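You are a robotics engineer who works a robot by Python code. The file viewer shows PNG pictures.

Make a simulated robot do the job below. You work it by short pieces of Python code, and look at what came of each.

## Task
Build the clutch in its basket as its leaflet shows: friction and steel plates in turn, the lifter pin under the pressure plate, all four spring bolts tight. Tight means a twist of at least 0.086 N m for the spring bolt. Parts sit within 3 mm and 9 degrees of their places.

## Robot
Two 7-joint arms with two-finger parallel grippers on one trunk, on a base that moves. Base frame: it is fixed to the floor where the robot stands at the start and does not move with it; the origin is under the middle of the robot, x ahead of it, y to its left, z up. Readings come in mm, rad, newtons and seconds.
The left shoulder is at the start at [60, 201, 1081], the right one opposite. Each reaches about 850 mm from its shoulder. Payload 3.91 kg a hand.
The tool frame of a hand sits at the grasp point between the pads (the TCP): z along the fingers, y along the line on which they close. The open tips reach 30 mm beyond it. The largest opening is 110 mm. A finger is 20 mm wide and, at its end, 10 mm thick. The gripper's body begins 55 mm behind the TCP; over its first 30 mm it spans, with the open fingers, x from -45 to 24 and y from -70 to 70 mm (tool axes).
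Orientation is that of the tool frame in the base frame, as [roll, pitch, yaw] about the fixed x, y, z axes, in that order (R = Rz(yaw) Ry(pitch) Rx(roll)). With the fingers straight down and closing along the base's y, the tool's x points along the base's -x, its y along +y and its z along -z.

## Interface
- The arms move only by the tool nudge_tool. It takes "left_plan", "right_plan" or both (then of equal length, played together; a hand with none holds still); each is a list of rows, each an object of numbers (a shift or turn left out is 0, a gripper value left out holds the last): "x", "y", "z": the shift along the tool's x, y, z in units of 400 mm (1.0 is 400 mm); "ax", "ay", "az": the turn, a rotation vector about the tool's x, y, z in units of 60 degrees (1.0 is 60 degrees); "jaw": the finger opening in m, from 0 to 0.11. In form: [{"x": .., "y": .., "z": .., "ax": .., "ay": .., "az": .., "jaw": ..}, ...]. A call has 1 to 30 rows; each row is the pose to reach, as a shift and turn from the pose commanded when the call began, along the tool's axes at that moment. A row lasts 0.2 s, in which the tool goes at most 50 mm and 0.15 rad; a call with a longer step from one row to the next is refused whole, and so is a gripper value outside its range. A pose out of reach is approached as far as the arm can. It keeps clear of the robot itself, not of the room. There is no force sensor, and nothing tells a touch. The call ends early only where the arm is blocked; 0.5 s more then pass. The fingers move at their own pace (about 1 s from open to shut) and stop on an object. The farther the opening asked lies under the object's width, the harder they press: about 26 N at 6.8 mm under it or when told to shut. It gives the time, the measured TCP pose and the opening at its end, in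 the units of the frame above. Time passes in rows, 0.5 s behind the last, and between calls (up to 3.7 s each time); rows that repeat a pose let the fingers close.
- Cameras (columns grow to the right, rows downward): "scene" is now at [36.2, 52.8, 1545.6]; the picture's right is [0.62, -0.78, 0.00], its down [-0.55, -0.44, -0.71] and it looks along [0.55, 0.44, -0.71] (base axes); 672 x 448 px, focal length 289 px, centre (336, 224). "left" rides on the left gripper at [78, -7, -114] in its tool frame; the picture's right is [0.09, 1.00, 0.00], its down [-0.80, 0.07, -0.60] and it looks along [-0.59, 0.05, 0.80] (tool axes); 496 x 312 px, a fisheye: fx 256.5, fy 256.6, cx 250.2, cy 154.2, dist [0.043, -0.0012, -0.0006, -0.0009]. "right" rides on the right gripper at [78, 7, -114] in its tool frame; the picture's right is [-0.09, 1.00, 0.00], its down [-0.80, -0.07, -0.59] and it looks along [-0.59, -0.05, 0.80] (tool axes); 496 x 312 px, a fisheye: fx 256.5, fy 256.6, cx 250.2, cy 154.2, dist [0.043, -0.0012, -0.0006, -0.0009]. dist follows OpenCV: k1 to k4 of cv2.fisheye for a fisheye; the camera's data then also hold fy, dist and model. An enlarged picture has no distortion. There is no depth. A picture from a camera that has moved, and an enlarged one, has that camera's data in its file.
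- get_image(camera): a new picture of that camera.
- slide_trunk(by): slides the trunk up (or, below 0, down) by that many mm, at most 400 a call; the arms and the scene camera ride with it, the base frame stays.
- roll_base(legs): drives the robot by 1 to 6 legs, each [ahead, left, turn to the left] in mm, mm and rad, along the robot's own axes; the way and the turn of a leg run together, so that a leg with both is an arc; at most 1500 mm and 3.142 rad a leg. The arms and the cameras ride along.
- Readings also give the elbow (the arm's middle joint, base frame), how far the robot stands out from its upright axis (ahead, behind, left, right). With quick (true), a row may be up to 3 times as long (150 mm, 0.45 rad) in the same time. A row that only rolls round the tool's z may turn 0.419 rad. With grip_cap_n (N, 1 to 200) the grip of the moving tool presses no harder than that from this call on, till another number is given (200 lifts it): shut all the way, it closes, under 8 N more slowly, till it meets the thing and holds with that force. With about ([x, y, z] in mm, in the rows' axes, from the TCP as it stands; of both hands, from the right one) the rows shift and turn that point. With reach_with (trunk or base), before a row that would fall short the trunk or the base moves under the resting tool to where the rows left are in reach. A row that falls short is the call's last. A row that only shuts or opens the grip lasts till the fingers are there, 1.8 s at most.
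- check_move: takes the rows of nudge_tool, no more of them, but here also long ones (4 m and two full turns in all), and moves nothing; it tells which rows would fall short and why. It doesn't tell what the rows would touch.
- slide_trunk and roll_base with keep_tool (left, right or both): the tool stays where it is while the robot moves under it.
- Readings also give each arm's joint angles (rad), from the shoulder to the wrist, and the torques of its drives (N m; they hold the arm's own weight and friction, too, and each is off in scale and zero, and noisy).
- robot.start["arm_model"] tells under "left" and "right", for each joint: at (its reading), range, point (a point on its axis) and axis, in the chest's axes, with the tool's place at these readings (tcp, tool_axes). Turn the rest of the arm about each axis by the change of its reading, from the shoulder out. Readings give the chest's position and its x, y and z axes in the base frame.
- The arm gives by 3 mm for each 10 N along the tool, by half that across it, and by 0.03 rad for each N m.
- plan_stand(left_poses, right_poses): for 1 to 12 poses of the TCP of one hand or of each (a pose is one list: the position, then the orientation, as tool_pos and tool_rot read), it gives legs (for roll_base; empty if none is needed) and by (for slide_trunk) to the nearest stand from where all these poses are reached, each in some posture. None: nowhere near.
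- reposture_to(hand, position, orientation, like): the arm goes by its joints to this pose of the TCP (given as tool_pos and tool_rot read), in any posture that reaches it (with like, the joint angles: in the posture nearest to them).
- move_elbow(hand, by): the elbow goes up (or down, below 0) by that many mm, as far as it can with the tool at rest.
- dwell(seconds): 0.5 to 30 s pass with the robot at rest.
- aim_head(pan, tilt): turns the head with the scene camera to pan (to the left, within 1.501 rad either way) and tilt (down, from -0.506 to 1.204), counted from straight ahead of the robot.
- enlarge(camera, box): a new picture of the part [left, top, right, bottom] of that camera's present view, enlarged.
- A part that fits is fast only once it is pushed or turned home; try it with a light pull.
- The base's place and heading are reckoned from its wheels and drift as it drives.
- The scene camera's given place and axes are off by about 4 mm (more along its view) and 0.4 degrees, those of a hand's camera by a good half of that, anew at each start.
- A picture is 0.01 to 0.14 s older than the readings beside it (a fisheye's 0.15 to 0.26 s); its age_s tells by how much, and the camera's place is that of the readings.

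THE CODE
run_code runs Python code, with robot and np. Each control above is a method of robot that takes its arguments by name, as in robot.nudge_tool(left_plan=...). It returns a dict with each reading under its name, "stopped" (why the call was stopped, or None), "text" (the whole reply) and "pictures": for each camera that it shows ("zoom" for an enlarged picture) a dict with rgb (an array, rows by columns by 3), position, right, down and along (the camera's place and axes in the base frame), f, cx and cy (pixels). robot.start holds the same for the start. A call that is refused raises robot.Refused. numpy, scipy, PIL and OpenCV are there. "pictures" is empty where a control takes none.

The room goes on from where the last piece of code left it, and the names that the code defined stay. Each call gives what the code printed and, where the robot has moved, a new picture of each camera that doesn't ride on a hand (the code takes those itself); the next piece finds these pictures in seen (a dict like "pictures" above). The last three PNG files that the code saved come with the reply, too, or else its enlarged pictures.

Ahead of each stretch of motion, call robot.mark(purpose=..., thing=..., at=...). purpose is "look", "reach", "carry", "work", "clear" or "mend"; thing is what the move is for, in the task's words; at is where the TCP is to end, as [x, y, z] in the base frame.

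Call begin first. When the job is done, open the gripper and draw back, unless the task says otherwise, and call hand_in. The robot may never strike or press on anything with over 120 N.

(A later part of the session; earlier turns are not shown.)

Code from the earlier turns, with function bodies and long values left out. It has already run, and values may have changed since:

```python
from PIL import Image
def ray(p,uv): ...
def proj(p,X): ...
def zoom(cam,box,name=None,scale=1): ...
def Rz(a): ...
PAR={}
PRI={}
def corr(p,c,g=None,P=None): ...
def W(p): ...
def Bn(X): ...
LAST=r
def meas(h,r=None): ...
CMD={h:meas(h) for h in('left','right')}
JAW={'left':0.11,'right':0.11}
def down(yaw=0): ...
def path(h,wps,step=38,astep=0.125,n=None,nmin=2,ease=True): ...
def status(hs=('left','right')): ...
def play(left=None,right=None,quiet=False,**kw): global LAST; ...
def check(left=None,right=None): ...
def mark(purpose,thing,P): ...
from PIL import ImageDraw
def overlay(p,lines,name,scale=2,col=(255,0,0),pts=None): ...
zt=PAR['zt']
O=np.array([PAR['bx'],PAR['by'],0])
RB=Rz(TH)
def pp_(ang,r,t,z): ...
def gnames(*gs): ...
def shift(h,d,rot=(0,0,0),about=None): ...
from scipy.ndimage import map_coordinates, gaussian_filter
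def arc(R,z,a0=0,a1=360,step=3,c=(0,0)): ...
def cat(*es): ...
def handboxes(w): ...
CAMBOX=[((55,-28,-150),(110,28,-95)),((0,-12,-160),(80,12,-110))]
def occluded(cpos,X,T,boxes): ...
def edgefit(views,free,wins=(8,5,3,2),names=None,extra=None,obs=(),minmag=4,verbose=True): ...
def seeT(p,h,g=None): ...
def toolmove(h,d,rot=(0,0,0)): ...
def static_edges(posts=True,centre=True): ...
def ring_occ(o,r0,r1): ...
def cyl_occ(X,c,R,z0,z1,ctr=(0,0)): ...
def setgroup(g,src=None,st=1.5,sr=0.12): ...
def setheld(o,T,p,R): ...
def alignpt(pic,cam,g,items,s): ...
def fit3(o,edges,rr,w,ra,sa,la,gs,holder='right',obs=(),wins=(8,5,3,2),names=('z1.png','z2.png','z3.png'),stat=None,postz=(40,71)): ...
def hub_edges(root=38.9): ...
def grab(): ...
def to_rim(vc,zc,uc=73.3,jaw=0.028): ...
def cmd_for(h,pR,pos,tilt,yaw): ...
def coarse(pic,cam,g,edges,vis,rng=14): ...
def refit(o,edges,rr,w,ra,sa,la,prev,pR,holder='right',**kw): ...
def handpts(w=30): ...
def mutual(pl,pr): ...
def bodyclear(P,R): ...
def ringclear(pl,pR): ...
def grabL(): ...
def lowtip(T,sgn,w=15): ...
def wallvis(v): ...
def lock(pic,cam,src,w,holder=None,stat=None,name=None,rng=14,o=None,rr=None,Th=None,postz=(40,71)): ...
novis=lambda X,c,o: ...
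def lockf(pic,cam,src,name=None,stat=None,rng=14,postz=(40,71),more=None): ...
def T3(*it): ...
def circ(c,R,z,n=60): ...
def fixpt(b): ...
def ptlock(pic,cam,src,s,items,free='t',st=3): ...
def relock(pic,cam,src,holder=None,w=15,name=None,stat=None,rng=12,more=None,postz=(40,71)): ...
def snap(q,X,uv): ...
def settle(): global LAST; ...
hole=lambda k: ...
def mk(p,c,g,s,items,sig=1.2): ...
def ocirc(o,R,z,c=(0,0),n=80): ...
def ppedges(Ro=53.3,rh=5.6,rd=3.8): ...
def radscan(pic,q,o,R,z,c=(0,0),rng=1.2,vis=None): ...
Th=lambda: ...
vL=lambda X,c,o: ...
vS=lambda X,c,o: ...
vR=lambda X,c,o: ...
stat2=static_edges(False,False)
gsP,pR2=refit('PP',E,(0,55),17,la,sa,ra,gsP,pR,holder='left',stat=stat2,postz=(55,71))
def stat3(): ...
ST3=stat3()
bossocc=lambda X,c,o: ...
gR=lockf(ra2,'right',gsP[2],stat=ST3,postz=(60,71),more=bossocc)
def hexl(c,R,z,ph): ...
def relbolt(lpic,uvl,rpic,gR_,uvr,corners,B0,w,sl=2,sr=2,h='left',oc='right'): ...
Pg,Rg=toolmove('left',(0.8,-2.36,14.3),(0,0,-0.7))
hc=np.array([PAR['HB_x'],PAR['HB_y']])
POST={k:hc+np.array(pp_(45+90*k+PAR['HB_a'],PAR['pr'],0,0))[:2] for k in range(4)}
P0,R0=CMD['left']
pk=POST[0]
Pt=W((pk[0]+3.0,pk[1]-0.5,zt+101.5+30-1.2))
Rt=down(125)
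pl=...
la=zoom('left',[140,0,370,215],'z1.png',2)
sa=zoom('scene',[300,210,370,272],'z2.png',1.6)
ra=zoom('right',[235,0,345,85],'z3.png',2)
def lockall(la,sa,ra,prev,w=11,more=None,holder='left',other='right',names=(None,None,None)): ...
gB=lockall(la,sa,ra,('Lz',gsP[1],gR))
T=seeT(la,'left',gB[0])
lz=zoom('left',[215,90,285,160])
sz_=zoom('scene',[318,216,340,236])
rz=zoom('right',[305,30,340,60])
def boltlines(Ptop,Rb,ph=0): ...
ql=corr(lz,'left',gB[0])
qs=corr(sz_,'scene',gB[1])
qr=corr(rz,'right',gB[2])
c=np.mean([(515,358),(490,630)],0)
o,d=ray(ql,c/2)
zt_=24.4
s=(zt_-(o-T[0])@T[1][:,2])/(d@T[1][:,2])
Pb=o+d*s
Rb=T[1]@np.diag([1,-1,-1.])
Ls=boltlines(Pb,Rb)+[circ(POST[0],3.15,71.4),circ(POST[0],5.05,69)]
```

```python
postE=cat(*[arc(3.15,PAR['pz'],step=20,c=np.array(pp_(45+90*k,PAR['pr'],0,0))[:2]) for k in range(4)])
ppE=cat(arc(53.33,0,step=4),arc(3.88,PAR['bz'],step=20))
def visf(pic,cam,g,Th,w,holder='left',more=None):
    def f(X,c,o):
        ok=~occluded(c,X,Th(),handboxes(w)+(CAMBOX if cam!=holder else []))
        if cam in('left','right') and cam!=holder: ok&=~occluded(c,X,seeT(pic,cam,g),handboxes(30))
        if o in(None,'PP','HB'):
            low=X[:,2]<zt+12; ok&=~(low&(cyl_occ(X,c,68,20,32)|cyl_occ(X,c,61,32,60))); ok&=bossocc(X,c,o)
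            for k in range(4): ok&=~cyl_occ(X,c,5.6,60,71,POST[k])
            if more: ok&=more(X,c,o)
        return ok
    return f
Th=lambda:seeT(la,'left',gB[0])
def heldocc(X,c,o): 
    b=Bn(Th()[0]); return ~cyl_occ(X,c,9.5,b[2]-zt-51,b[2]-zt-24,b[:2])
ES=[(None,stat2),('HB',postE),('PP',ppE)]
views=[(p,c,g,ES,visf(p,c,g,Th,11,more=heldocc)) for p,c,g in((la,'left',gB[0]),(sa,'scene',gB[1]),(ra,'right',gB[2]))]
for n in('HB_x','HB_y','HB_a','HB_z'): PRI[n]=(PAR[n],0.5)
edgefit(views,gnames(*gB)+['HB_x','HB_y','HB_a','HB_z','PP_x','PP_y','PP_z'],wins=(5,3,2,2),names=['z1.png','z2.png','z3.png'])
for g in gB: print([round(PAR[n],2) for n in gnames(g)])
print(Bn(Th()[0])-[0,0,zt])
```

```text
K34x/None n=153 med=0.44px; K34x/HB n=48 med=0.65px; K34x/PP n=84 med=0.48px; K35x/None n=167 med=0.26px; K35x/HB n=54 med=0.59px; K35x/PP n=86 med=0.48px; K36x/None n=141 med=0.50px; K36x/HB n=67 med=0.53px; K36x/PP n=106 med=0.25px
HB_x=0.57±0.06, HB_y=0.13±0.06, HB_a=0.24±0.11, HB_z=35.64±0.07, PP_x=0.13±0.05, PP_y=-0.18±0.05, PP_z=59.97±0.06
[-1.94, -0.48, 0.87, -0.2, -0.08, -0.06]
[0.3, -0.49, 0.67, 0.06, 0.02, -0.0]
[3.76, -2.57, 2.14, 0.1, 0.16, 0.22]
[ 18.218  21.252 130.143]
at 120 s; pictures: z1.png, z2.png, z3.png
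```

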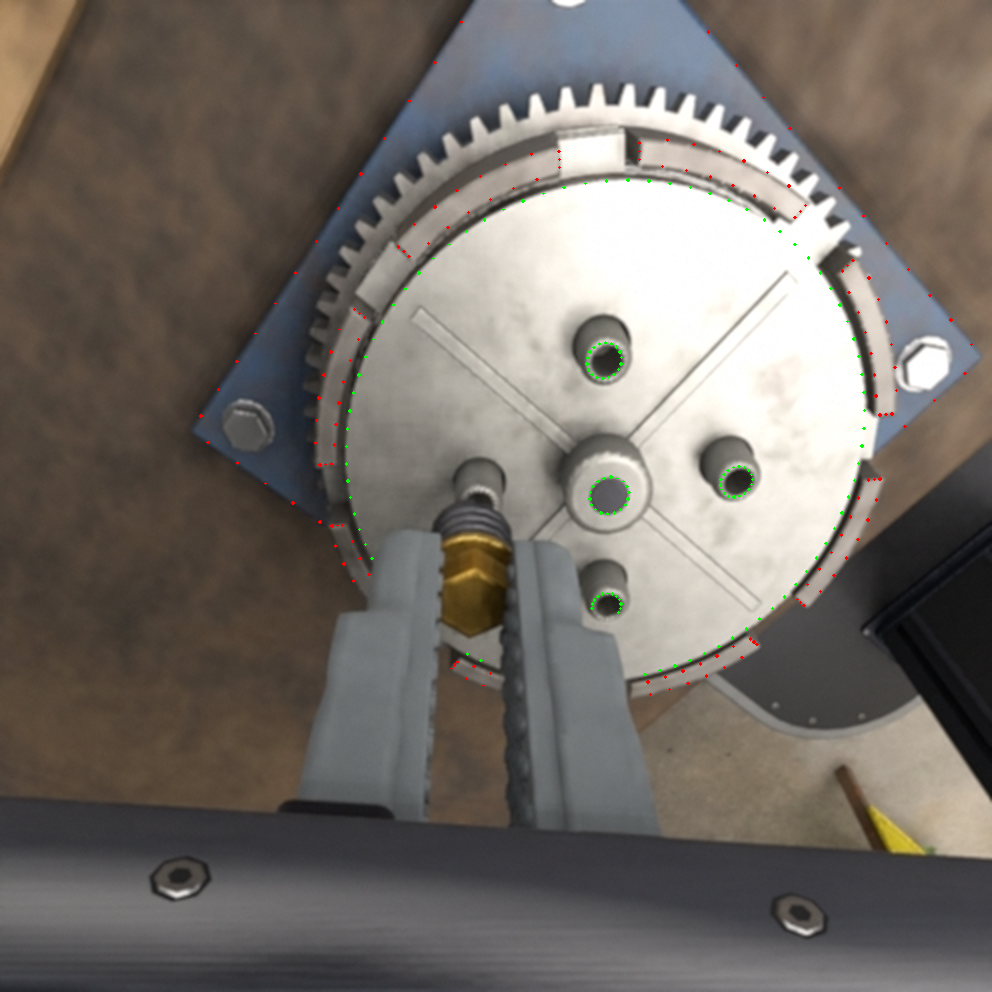

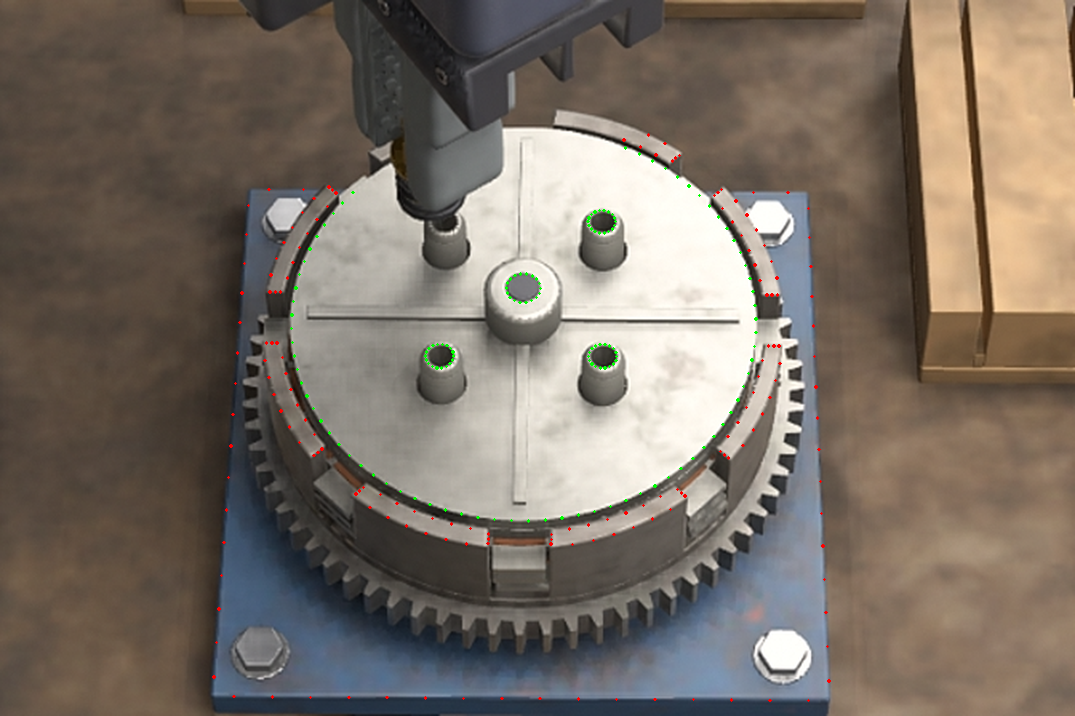

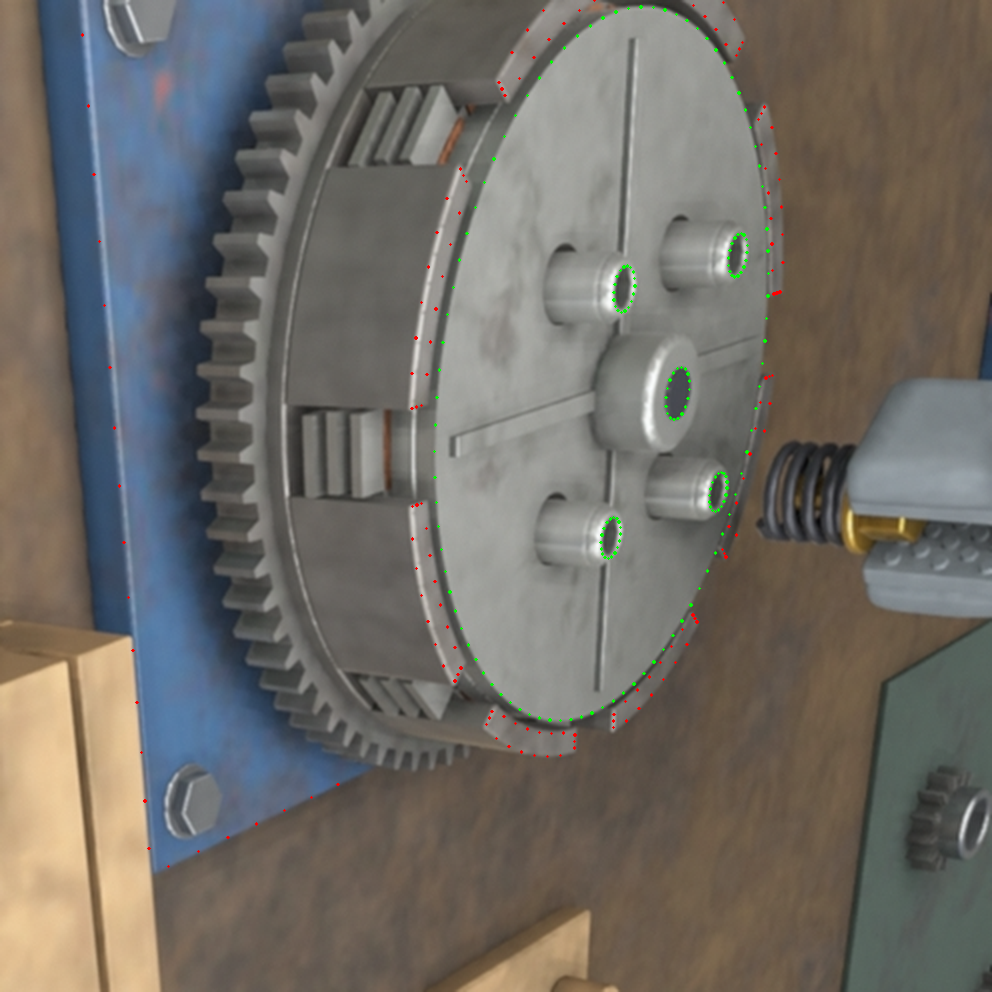

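```python
def rectify(pic,q,c,z0,z1,half=11,ppm=40):
    """picture of the upright plane through c that faces the camera; columns: lateral offset, rows: height"""
    cb=Bn(q['position']); d=np.array([c[0]-cb[0],c[1]-cb[1]]); d/=np.linalg.norm(d); lat=np.array([d[1],-d[0]])
    s=np.arange(-half,half,1/ppm)+0.5/ppm; z=np.arange(z1,z0,-1/(ppm/2))
    S,Z=np.meshgrid(s,z); B=np.stack([c[0]+S*lat[0],c[1]+S*lat[1],Z+zt],-1).reshape(-1,3); uv=proj(q,O+B@RB.T)-0.5
    im=np.stack([map_coordinates(pic['rgb'][...,k].astype(float),[uv[:,1],uv[:,0]],order=3,mode='constant') for k in range(3)],-1).reshape(len(z),len(s),3)
    return np.clip(im,0,255).astype(np.uint8),lat
def rectsave(pic,q,c,z0,z1,name,marks=(5.05,8.0),half=11,ppm=40,gain=1):
    im,lat=rectify(pic,q,c,z0,z1,half,ppm); im=(255*(im/255.)**(1/gain)).astype(np.uint8); I=Image.fromarray(im); d=ImageDraw.Draw(I)
    for m in marks:
        for s in(1,-1):
            x=(half+s*m)*ppm
            for y in range(0,I.size[1],24): d.line([(x,y),(x,y+6)],fill=(255,0,0))
    for z in range(int(np.ceil(z0/5))*5,int(z1),5): y=(z1-z)*ppm/2; d.line([(0,y),(15,y)],fill=(0,255,255)); d.text((18,y-5),str(z),fill=(0,255,255))
    if name: I.save(name)
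    return I,lat
ql=corr(lz,'left',gB[0]); qs=corr(sz_,'scene',gB[1]); qr=corr(rz,'right',gB[2])
for pic,q,n in((lz,ql,'z1.png'),(sz_,qs,'z2.png'),(rz,qr,'z3.png')): print(rectsave(pic,q,POST[0],58,106,n,gain=1.3)[1])
```

```text
[0.753 0.659]
[ 0.068 -0.998]
[ 0.977 -0.215]
at 120 s; pictures: z1.png, z2.png, z3.png
```

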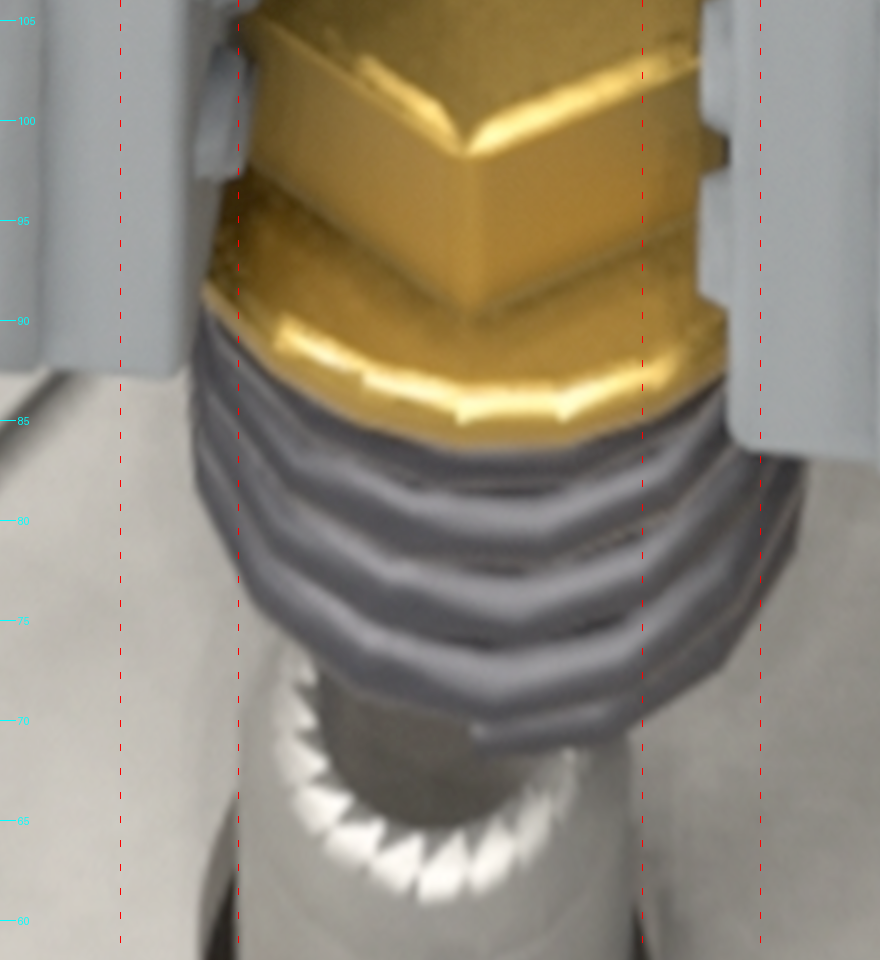

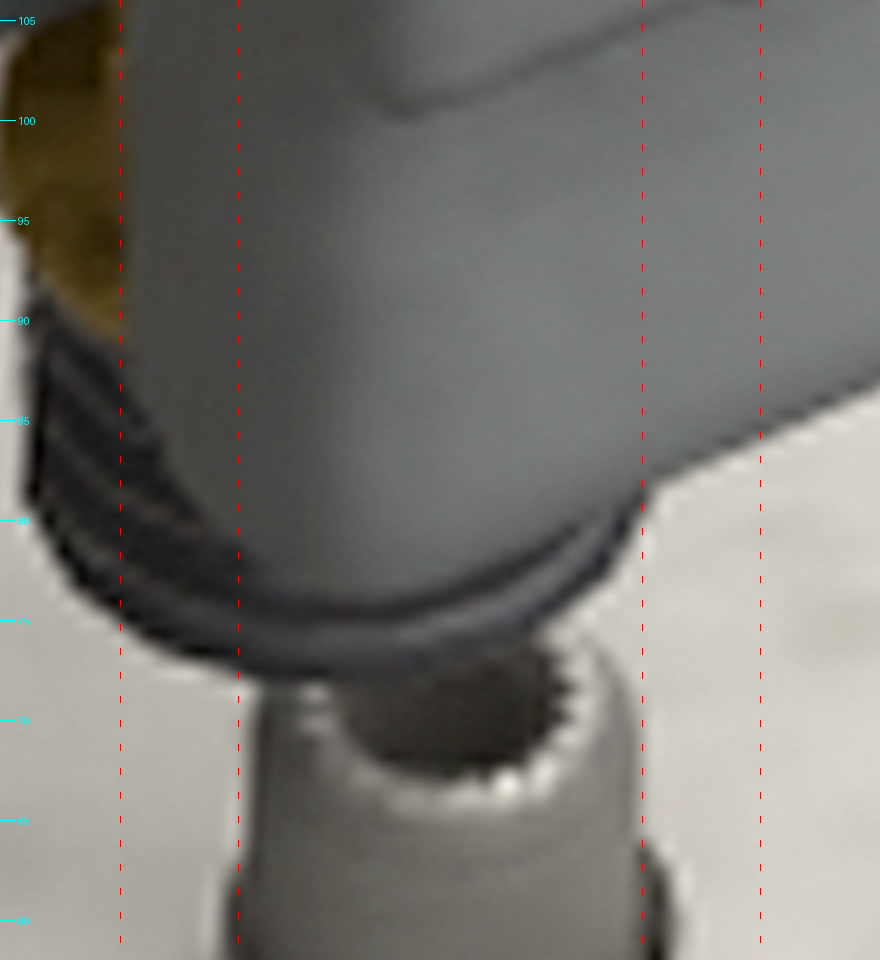

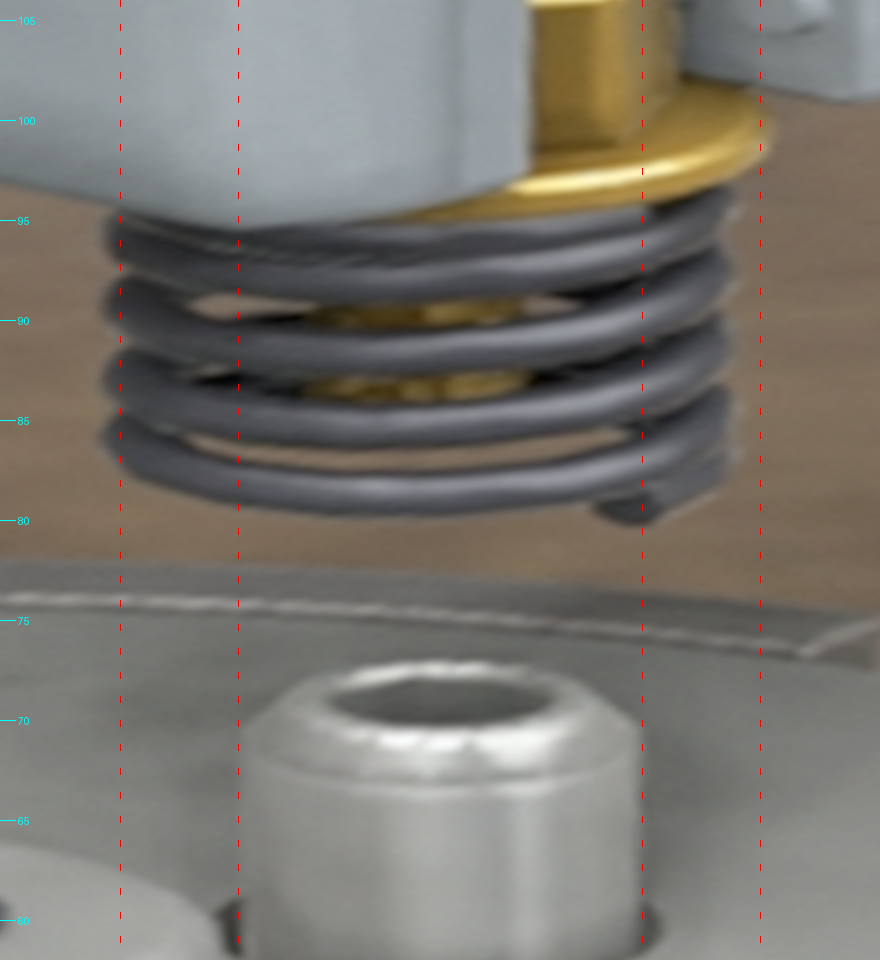

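```python
J=JAW['left']; t0=np.array(LAST['left_joint torques'])
Pt,Rt=shift('left',(0.0,-2.6,-10.5),(0.15,-0.2,0),about=CMD['left'][0]-[0,0,45])
play(left=[(Pt+[0,0,7],Rt,J),(Pt+[0,0,3],Rt,J),(Pt,Rt,J)]); settle()
def viewbolt(k,lbox=[215,90,285,160],z0=58,z1=106,h='left',oc='right'):
    global la,sa,ra,gB,lz,sz_,rz
    la=zoom('left',[140,0,370,215]); sa=zoom('scene',[300,210,370,272]); ra=zoom('right',[235,0,345,85])
    def held(X,c,o):
        b=Bn(meas(h)[0]); ok=~cyl_occ(X,c,10.5,b[2]-zt-51,b[2]-zt-24,b[:2])
        for j in PLACED: ok&=~cyl_occ(X,c,9.5,60.5,90,POST[j])
        return ok
    gB=lockall(la,sa,ra,gB,LAST[h+'_grip_width'],held)
    X=W((*POST[k],zt+80))
    def box(cam,pic,g,hw):
        full=robot.get_image(camera=cam)['pictures'][cam]; u=proj(corr(full,cam,g),X)[0]; return [u[0]-hw,max(u[1]-hw,0),u[0]+hw,u[1]+hw]
    lz=zoom('left',lbox); sz_=zoom('scene',box('scene',sa,gB[1],9)); rz=zoom('right',box('right',ra,gB[2],19))
    for pic,cam,g,n in((lz,'left',gB[0],'z1.png'),(sz_,'scene',gB[1],'z2.png'),(rz,'right',gB[2],'z3.png')): print(cam,rectsave(pic,corr(pic,cam,g),POST[k],z0,z1,n,gain=1.3)[1])
    T=seeT(la,'left',gB[0]); print('tool',(Bn(T[0])-[0,0,zt]).round(2),'tip over post',(Bn(T[0]+T[1]@[0,0,45])[:2]-POST[k]).round(2),'tilt',np.degrees((RB.T@T[1])[:2,2]).round(2))
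PLACED=[]
viewbolt(0,z0=52,z1=100)
```

```text
t 120.9 rows 3 chest [70.2, 413.3, 1081.1]
left B [ 18.8  14.7 940.5] meas-cmd [-2.7 -0.4 -1.7] [-0.12  0.26 -0.21] w 11.0 q [-0.8   0.91 -0.54  1.57  0.12  0.9   2.5 ] tq [-5.89, -11.44, -0.62, -5.96, 0.01, -0.12, -0.03]
K37x/None n=259 med=0.42px

K38x/None n=279 med=0.44px

K39x/None n=267 med=0.45px

left [0.778 0.629]
scene [ 0.07  -0.998]
right [ 0.977 -0.214]
tool [ 18.37  17.7  119.95] tip over post [-0.05 -0.77] tilt [ 0.27 -0.17]
at 121 s; pictures: scene, z1.png, z2.png, z3.png
```

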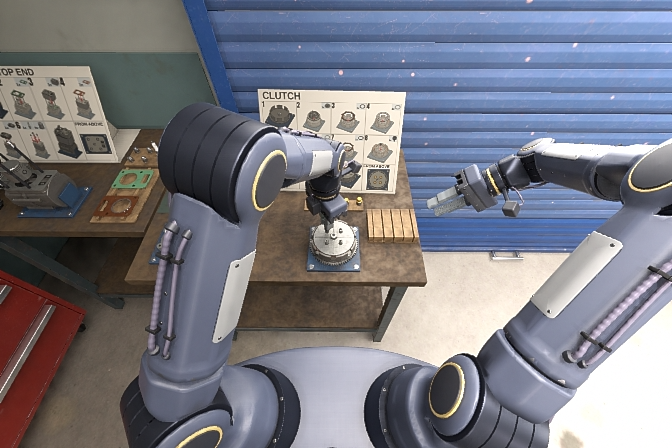

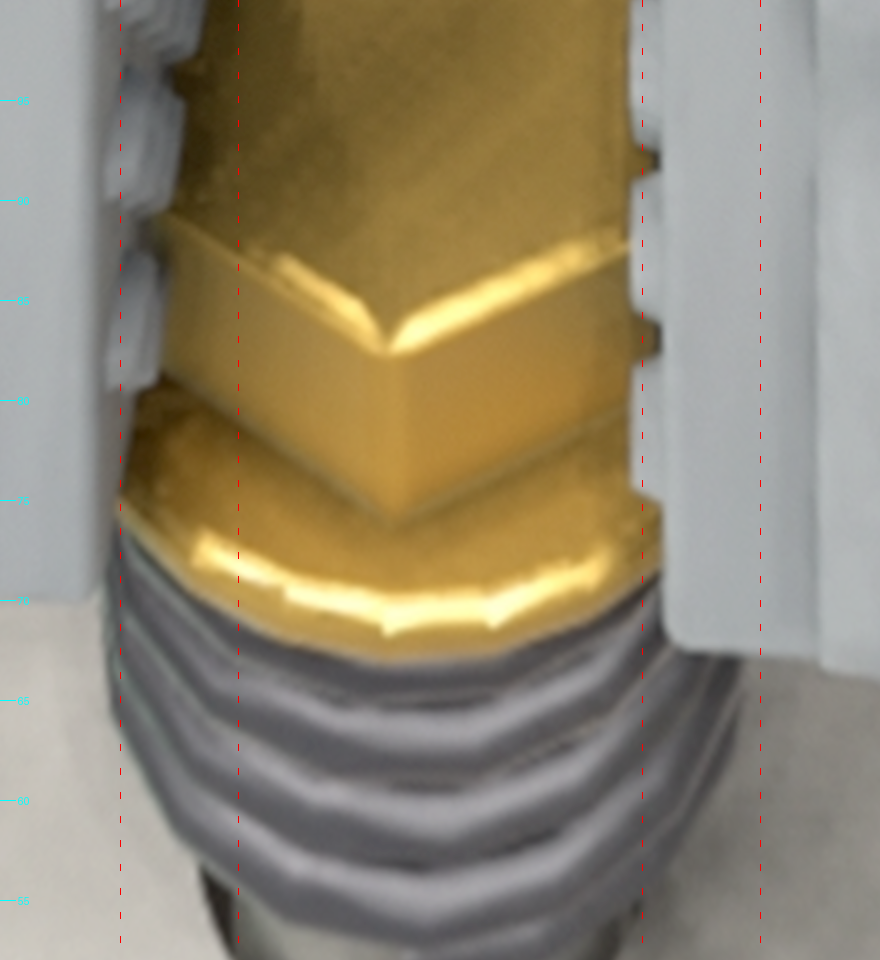

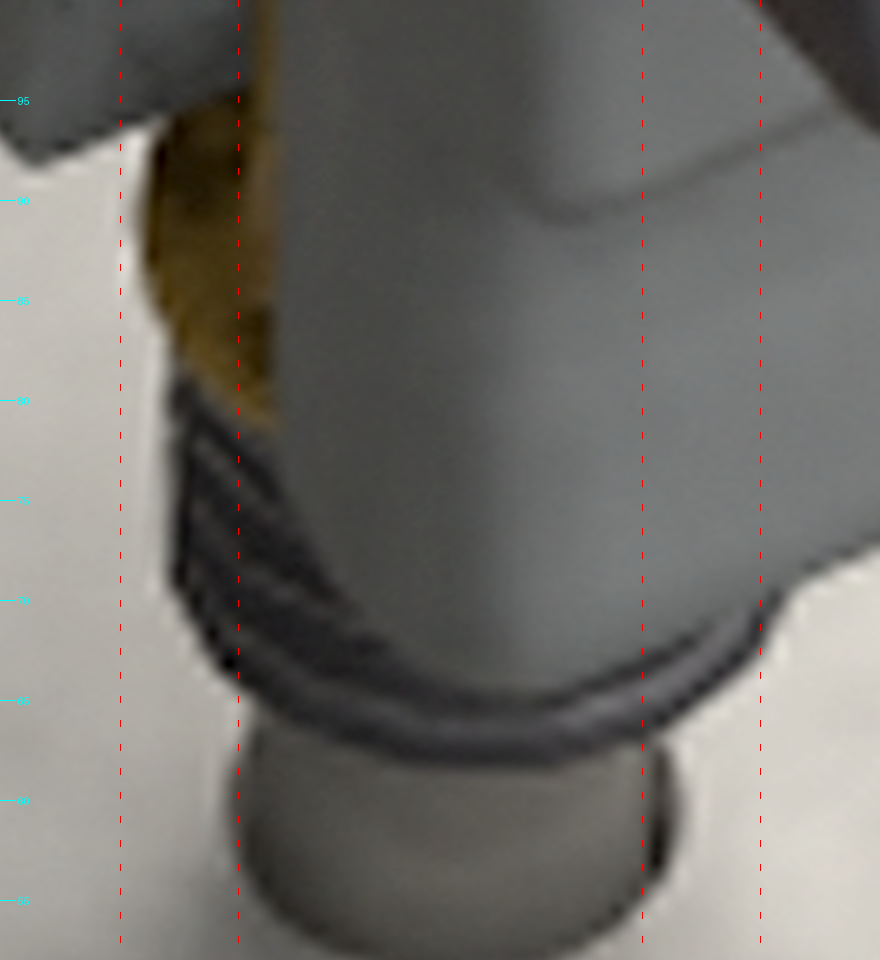

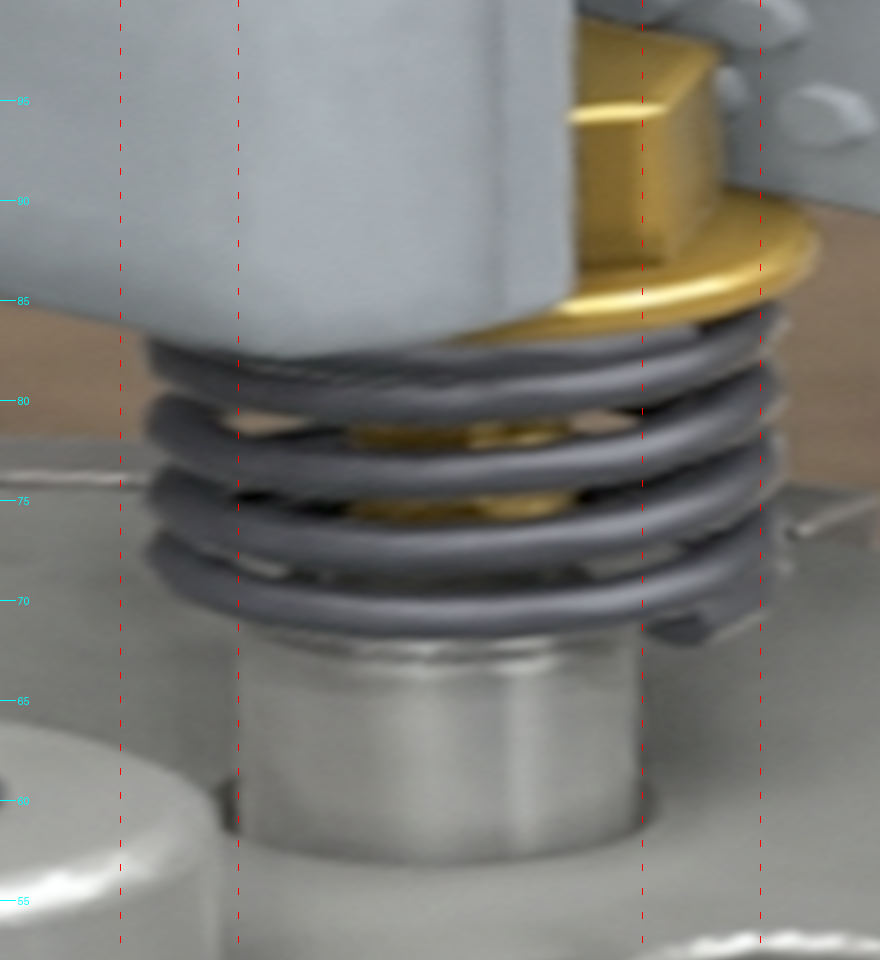

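```python
t0=np.array(LAST['left_joint torques']); print(t0)
Pt,Rt=shift('left',(-0.4,0.85,-5.5))
play(left=[(Pt+[0,0,5],Rt,J),(Pt+[0,0,2.5],Rt,J),(Pt,Rt,J)]); settle(); print((np.array(LAST['left_joint torques'])-t0).round(1))
viewbolt(0,z0=52,z1=100)
```

```text
[ -6.06 -11.86  -0.77  -5.29  -0.02   0.05  -0.04]
t 122.4 rows 3 chest [70.1, 413.3, 1081.1]
left B [ 20.6  14.8 936.3] meas-cmd [-0.5 -1.1 -0.4] [-0.14  0.09 -0.21] w 11.0 q [-0.79  0.92 -0.54  1.57  0.12  0.88  2.49] tq [-5.41, -11.06, -0.52, -5.13, 0.12, -0.39, -0.1]
[-0.1  0.3  0.2 -0.2 -0.  -0.  -0.1]
K40x/None n=255 med=0.45px

K41x/None n=276 med=0.46px

K42x/None n=263 med=0.43px

left [0.776 0.63 ]
scene [ 0.07  -0.998]
right [ 0.977 -0.214]
tool [ 18.23  18.03 114.41] tip over post [-0.2  -0.42] tilt [ 0.24 -0.16]
at 123 s; pictures: scene, z1.png, z2.png, z3.png
```

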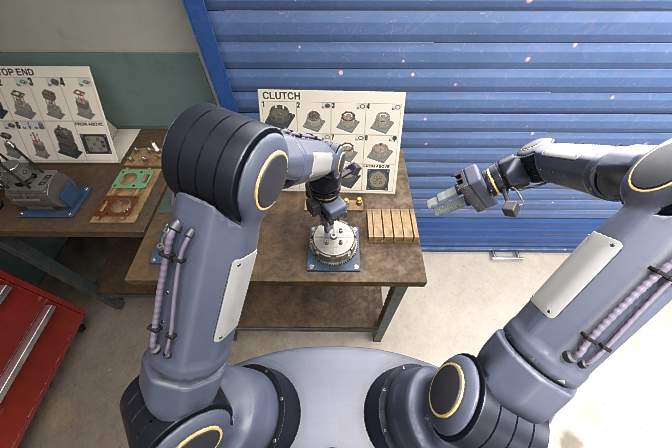

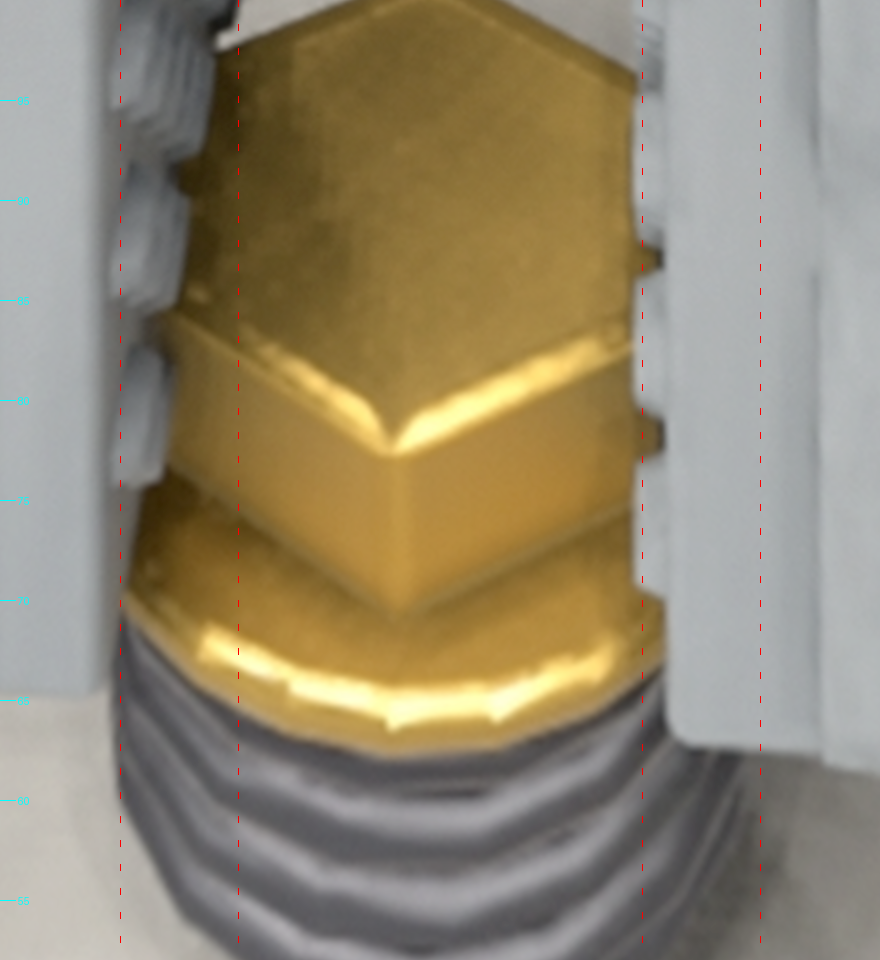

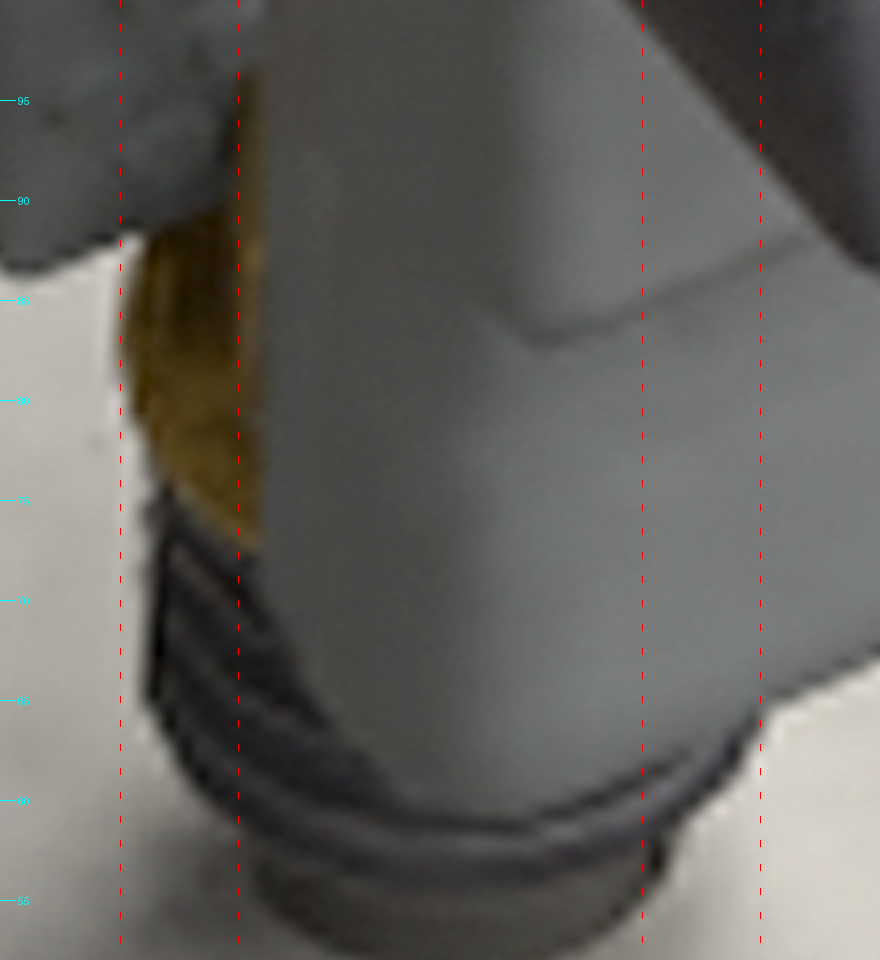

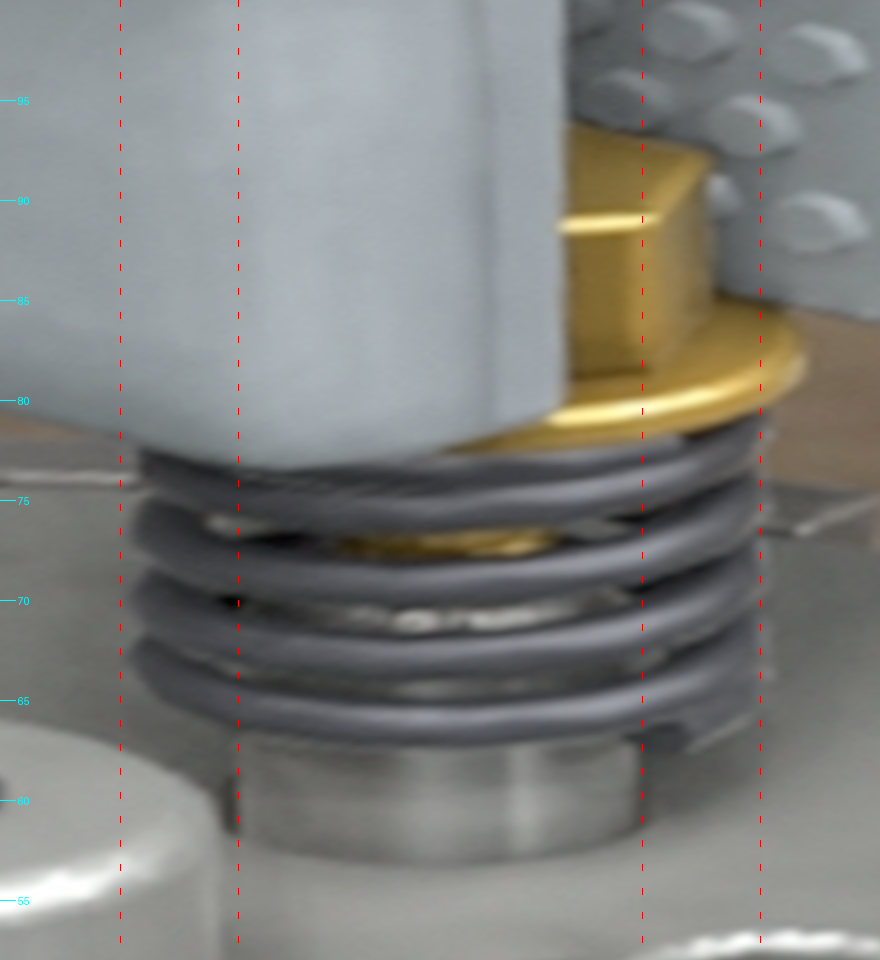

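```python
t0=np.array(LAST['left_joint torques'])
Pt,Rt=shift('left',(-0.15,0.2,-3.5))
play(left=[(Pt+[0,0,1.7],Rt,J),(Pt,Rt,J)]); settle(); print((np.array(LAST['left_joint torques'])-t0).round(1))
viewbolt(0,z0=52,z1=100)
```

```text
t 123.4 rows 2 chest [70.0, 413.4, 1081.2]
left B [ 19.6  15.7 935. ] meas-cmd [-1.4 -0.5  1.8] [-0.22  0.2  -0.21] w 11.0 q [-0.79  0.92 -0.53  1.57  0.13  0.88  2.49] tq [-5.77, -9.96, -0.16, -5.11, 0.02, -0.43, -0.02]
[ 0.5  0.9  0.3  0.3  0.1 -0.3  0.1]
K43x/None n=252 med=0.39px

K44x/None n=273 med=0.45px

K45x/None n=257 med=0.41px

left [0.775 0.632]
scene [ 0.069 -0.998]
right [ 0.977 -0.214]
tool [ 18.08  18.52 112.71] tip over post [-0.35  0.08] tilt [ 0.26 -0.14]
at 124 s; pictures: scene, z1.png, z2.png, z3.png
```

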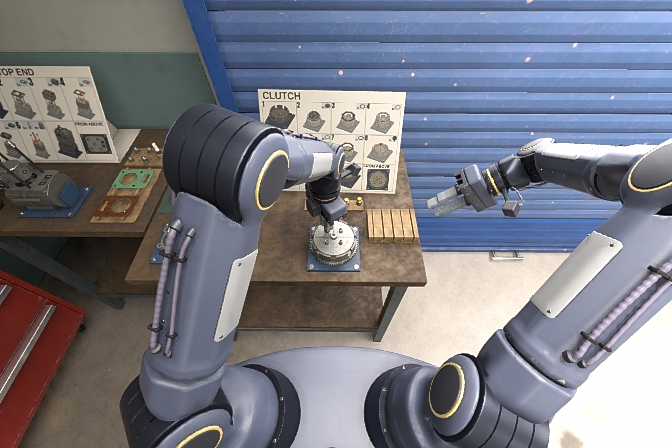

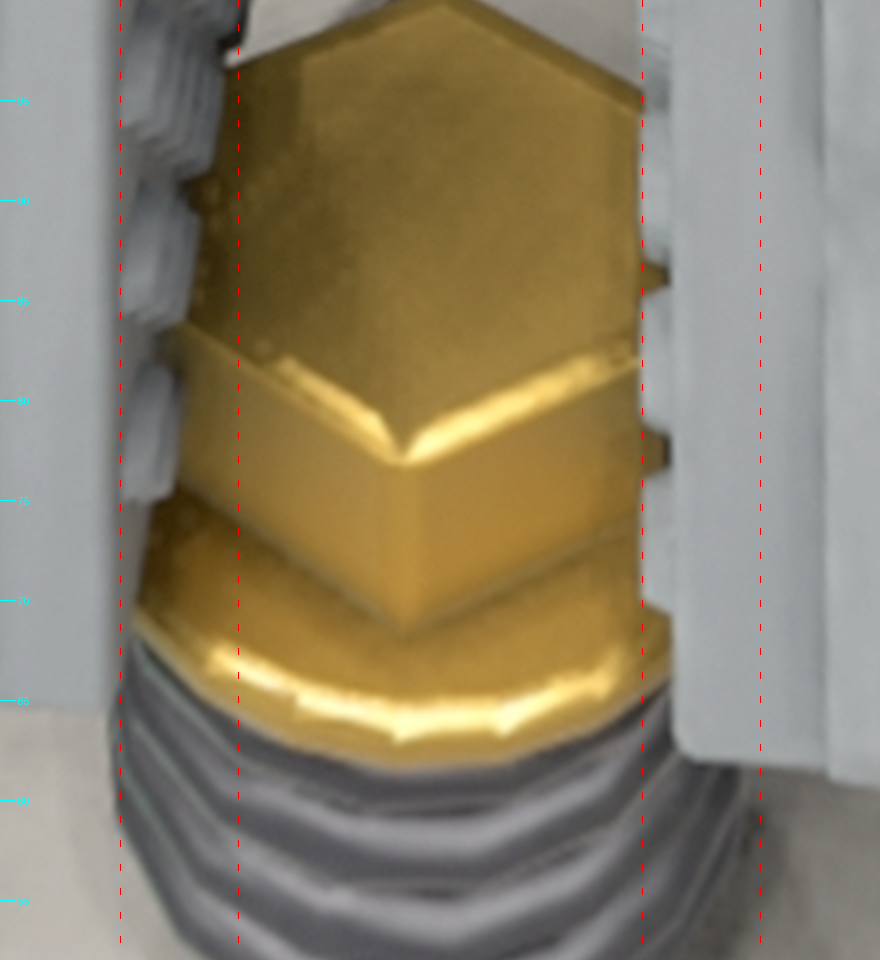

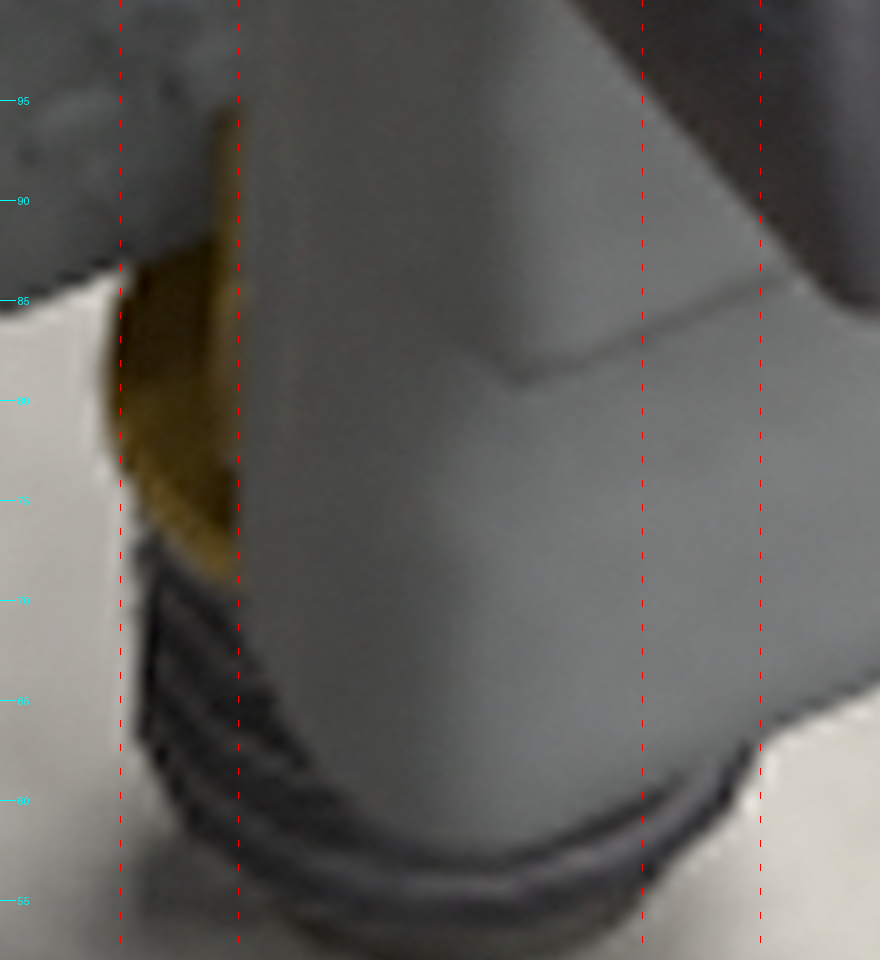

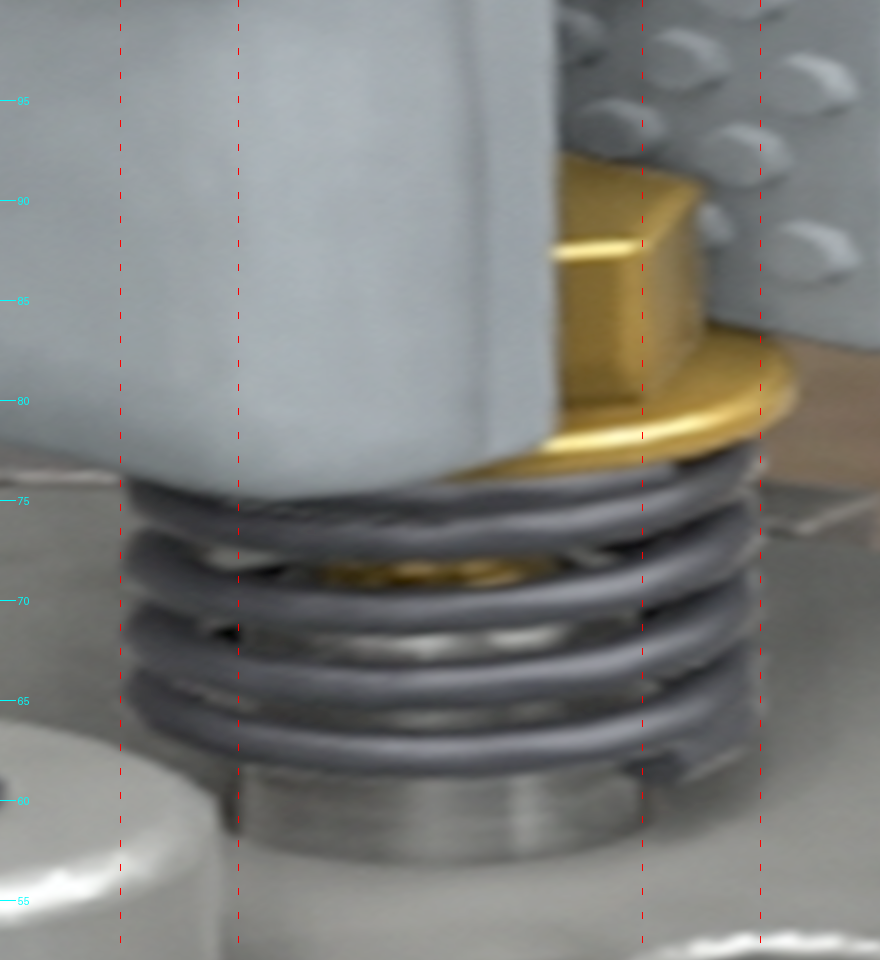

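```python
def roll(h,deg,dz=0,dxy=(0,0),step=22,jaw=None,quiet=False,**kw):
    """turn about the tool's z (positive: clockwise from above), sinking by dz"""
    global LAST
    n=int(np.ceil(abs(deg)/step)); P0,R0=CMD[h]; j=JAW[h] if jaw is None else jaw
    d=R0.T@(RB@np.array([dxy[0],dxy[1],-dz])); rs=[]
    for i in range(1,n+1):
        f=i/n; rs.append(dict(x=float(d[0]*f/400),y=float(d[1]*f/400),z=float(d[2]*f/400),az=float(deg*f/60),jaw=float(j)))
    LAST=robot.nudge_tool(**{h+'_plan':rs},**kw)
    if LAST['stopped']: print('STOPPED',LAST['stopped'],LAST['text']); CMD[h]=meas(h); return False
    CMD[h]=(P0+R0@d,R0@Rz(deg)); JAW[h]=j
    if not quiet: print('t',LAST['time_s'],'rows',n); status([h])
    return True
mark('work','spring bolt',CMD['left'][0])
try: roll('left',120,0.5,(0,0.5))
except robot.Refused as e: print('refused',e); roll('left',120)
settle(); status(['left'])
gB=('Lz',gB[1],gB[2]); viewbolt(0,z0=52,z1=100)
```

```text
t 125.5 rows 6
left B [ 19.7  15.6 934.6] meas-cmd [-1.2 -1.1  1.9] [-0.14 -0.14  0.21] w 11.0 q [-0.45  0.84 -0.03  1.57 -0.38  0.91  0.77] tq [-5.47, -10.49, 2.19, -4.44, -0.12, 0.01, -0.1]
left B [ 19.7  15.6 934.6] meas-cmd [-1.2 -1.1  1.9] [-0.14 -0.14  0.21] w 11.0 q [-0.45  0.84 -0.03  1.57 -0.38  0.91  0.77] tq [-5.55, -10.77, 1.69, -4.51, -0.11, -0.1, -0.06]
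K46x/None n=265 med=0.46px

K47x/None n=254 med=0.26px

K48x/None n=264 med=0.42px

left [ 0.176 -0.984]
scene [ 0.067 -0.998]
right [ 0.977 -0.215]
tool [ 18.97  17.74 112.36] tip over post [ 0.52 -0.59] tilt [0.23 0.01]
at 126 s; pictures: scene, z1.png, z2.png, z3.png
```

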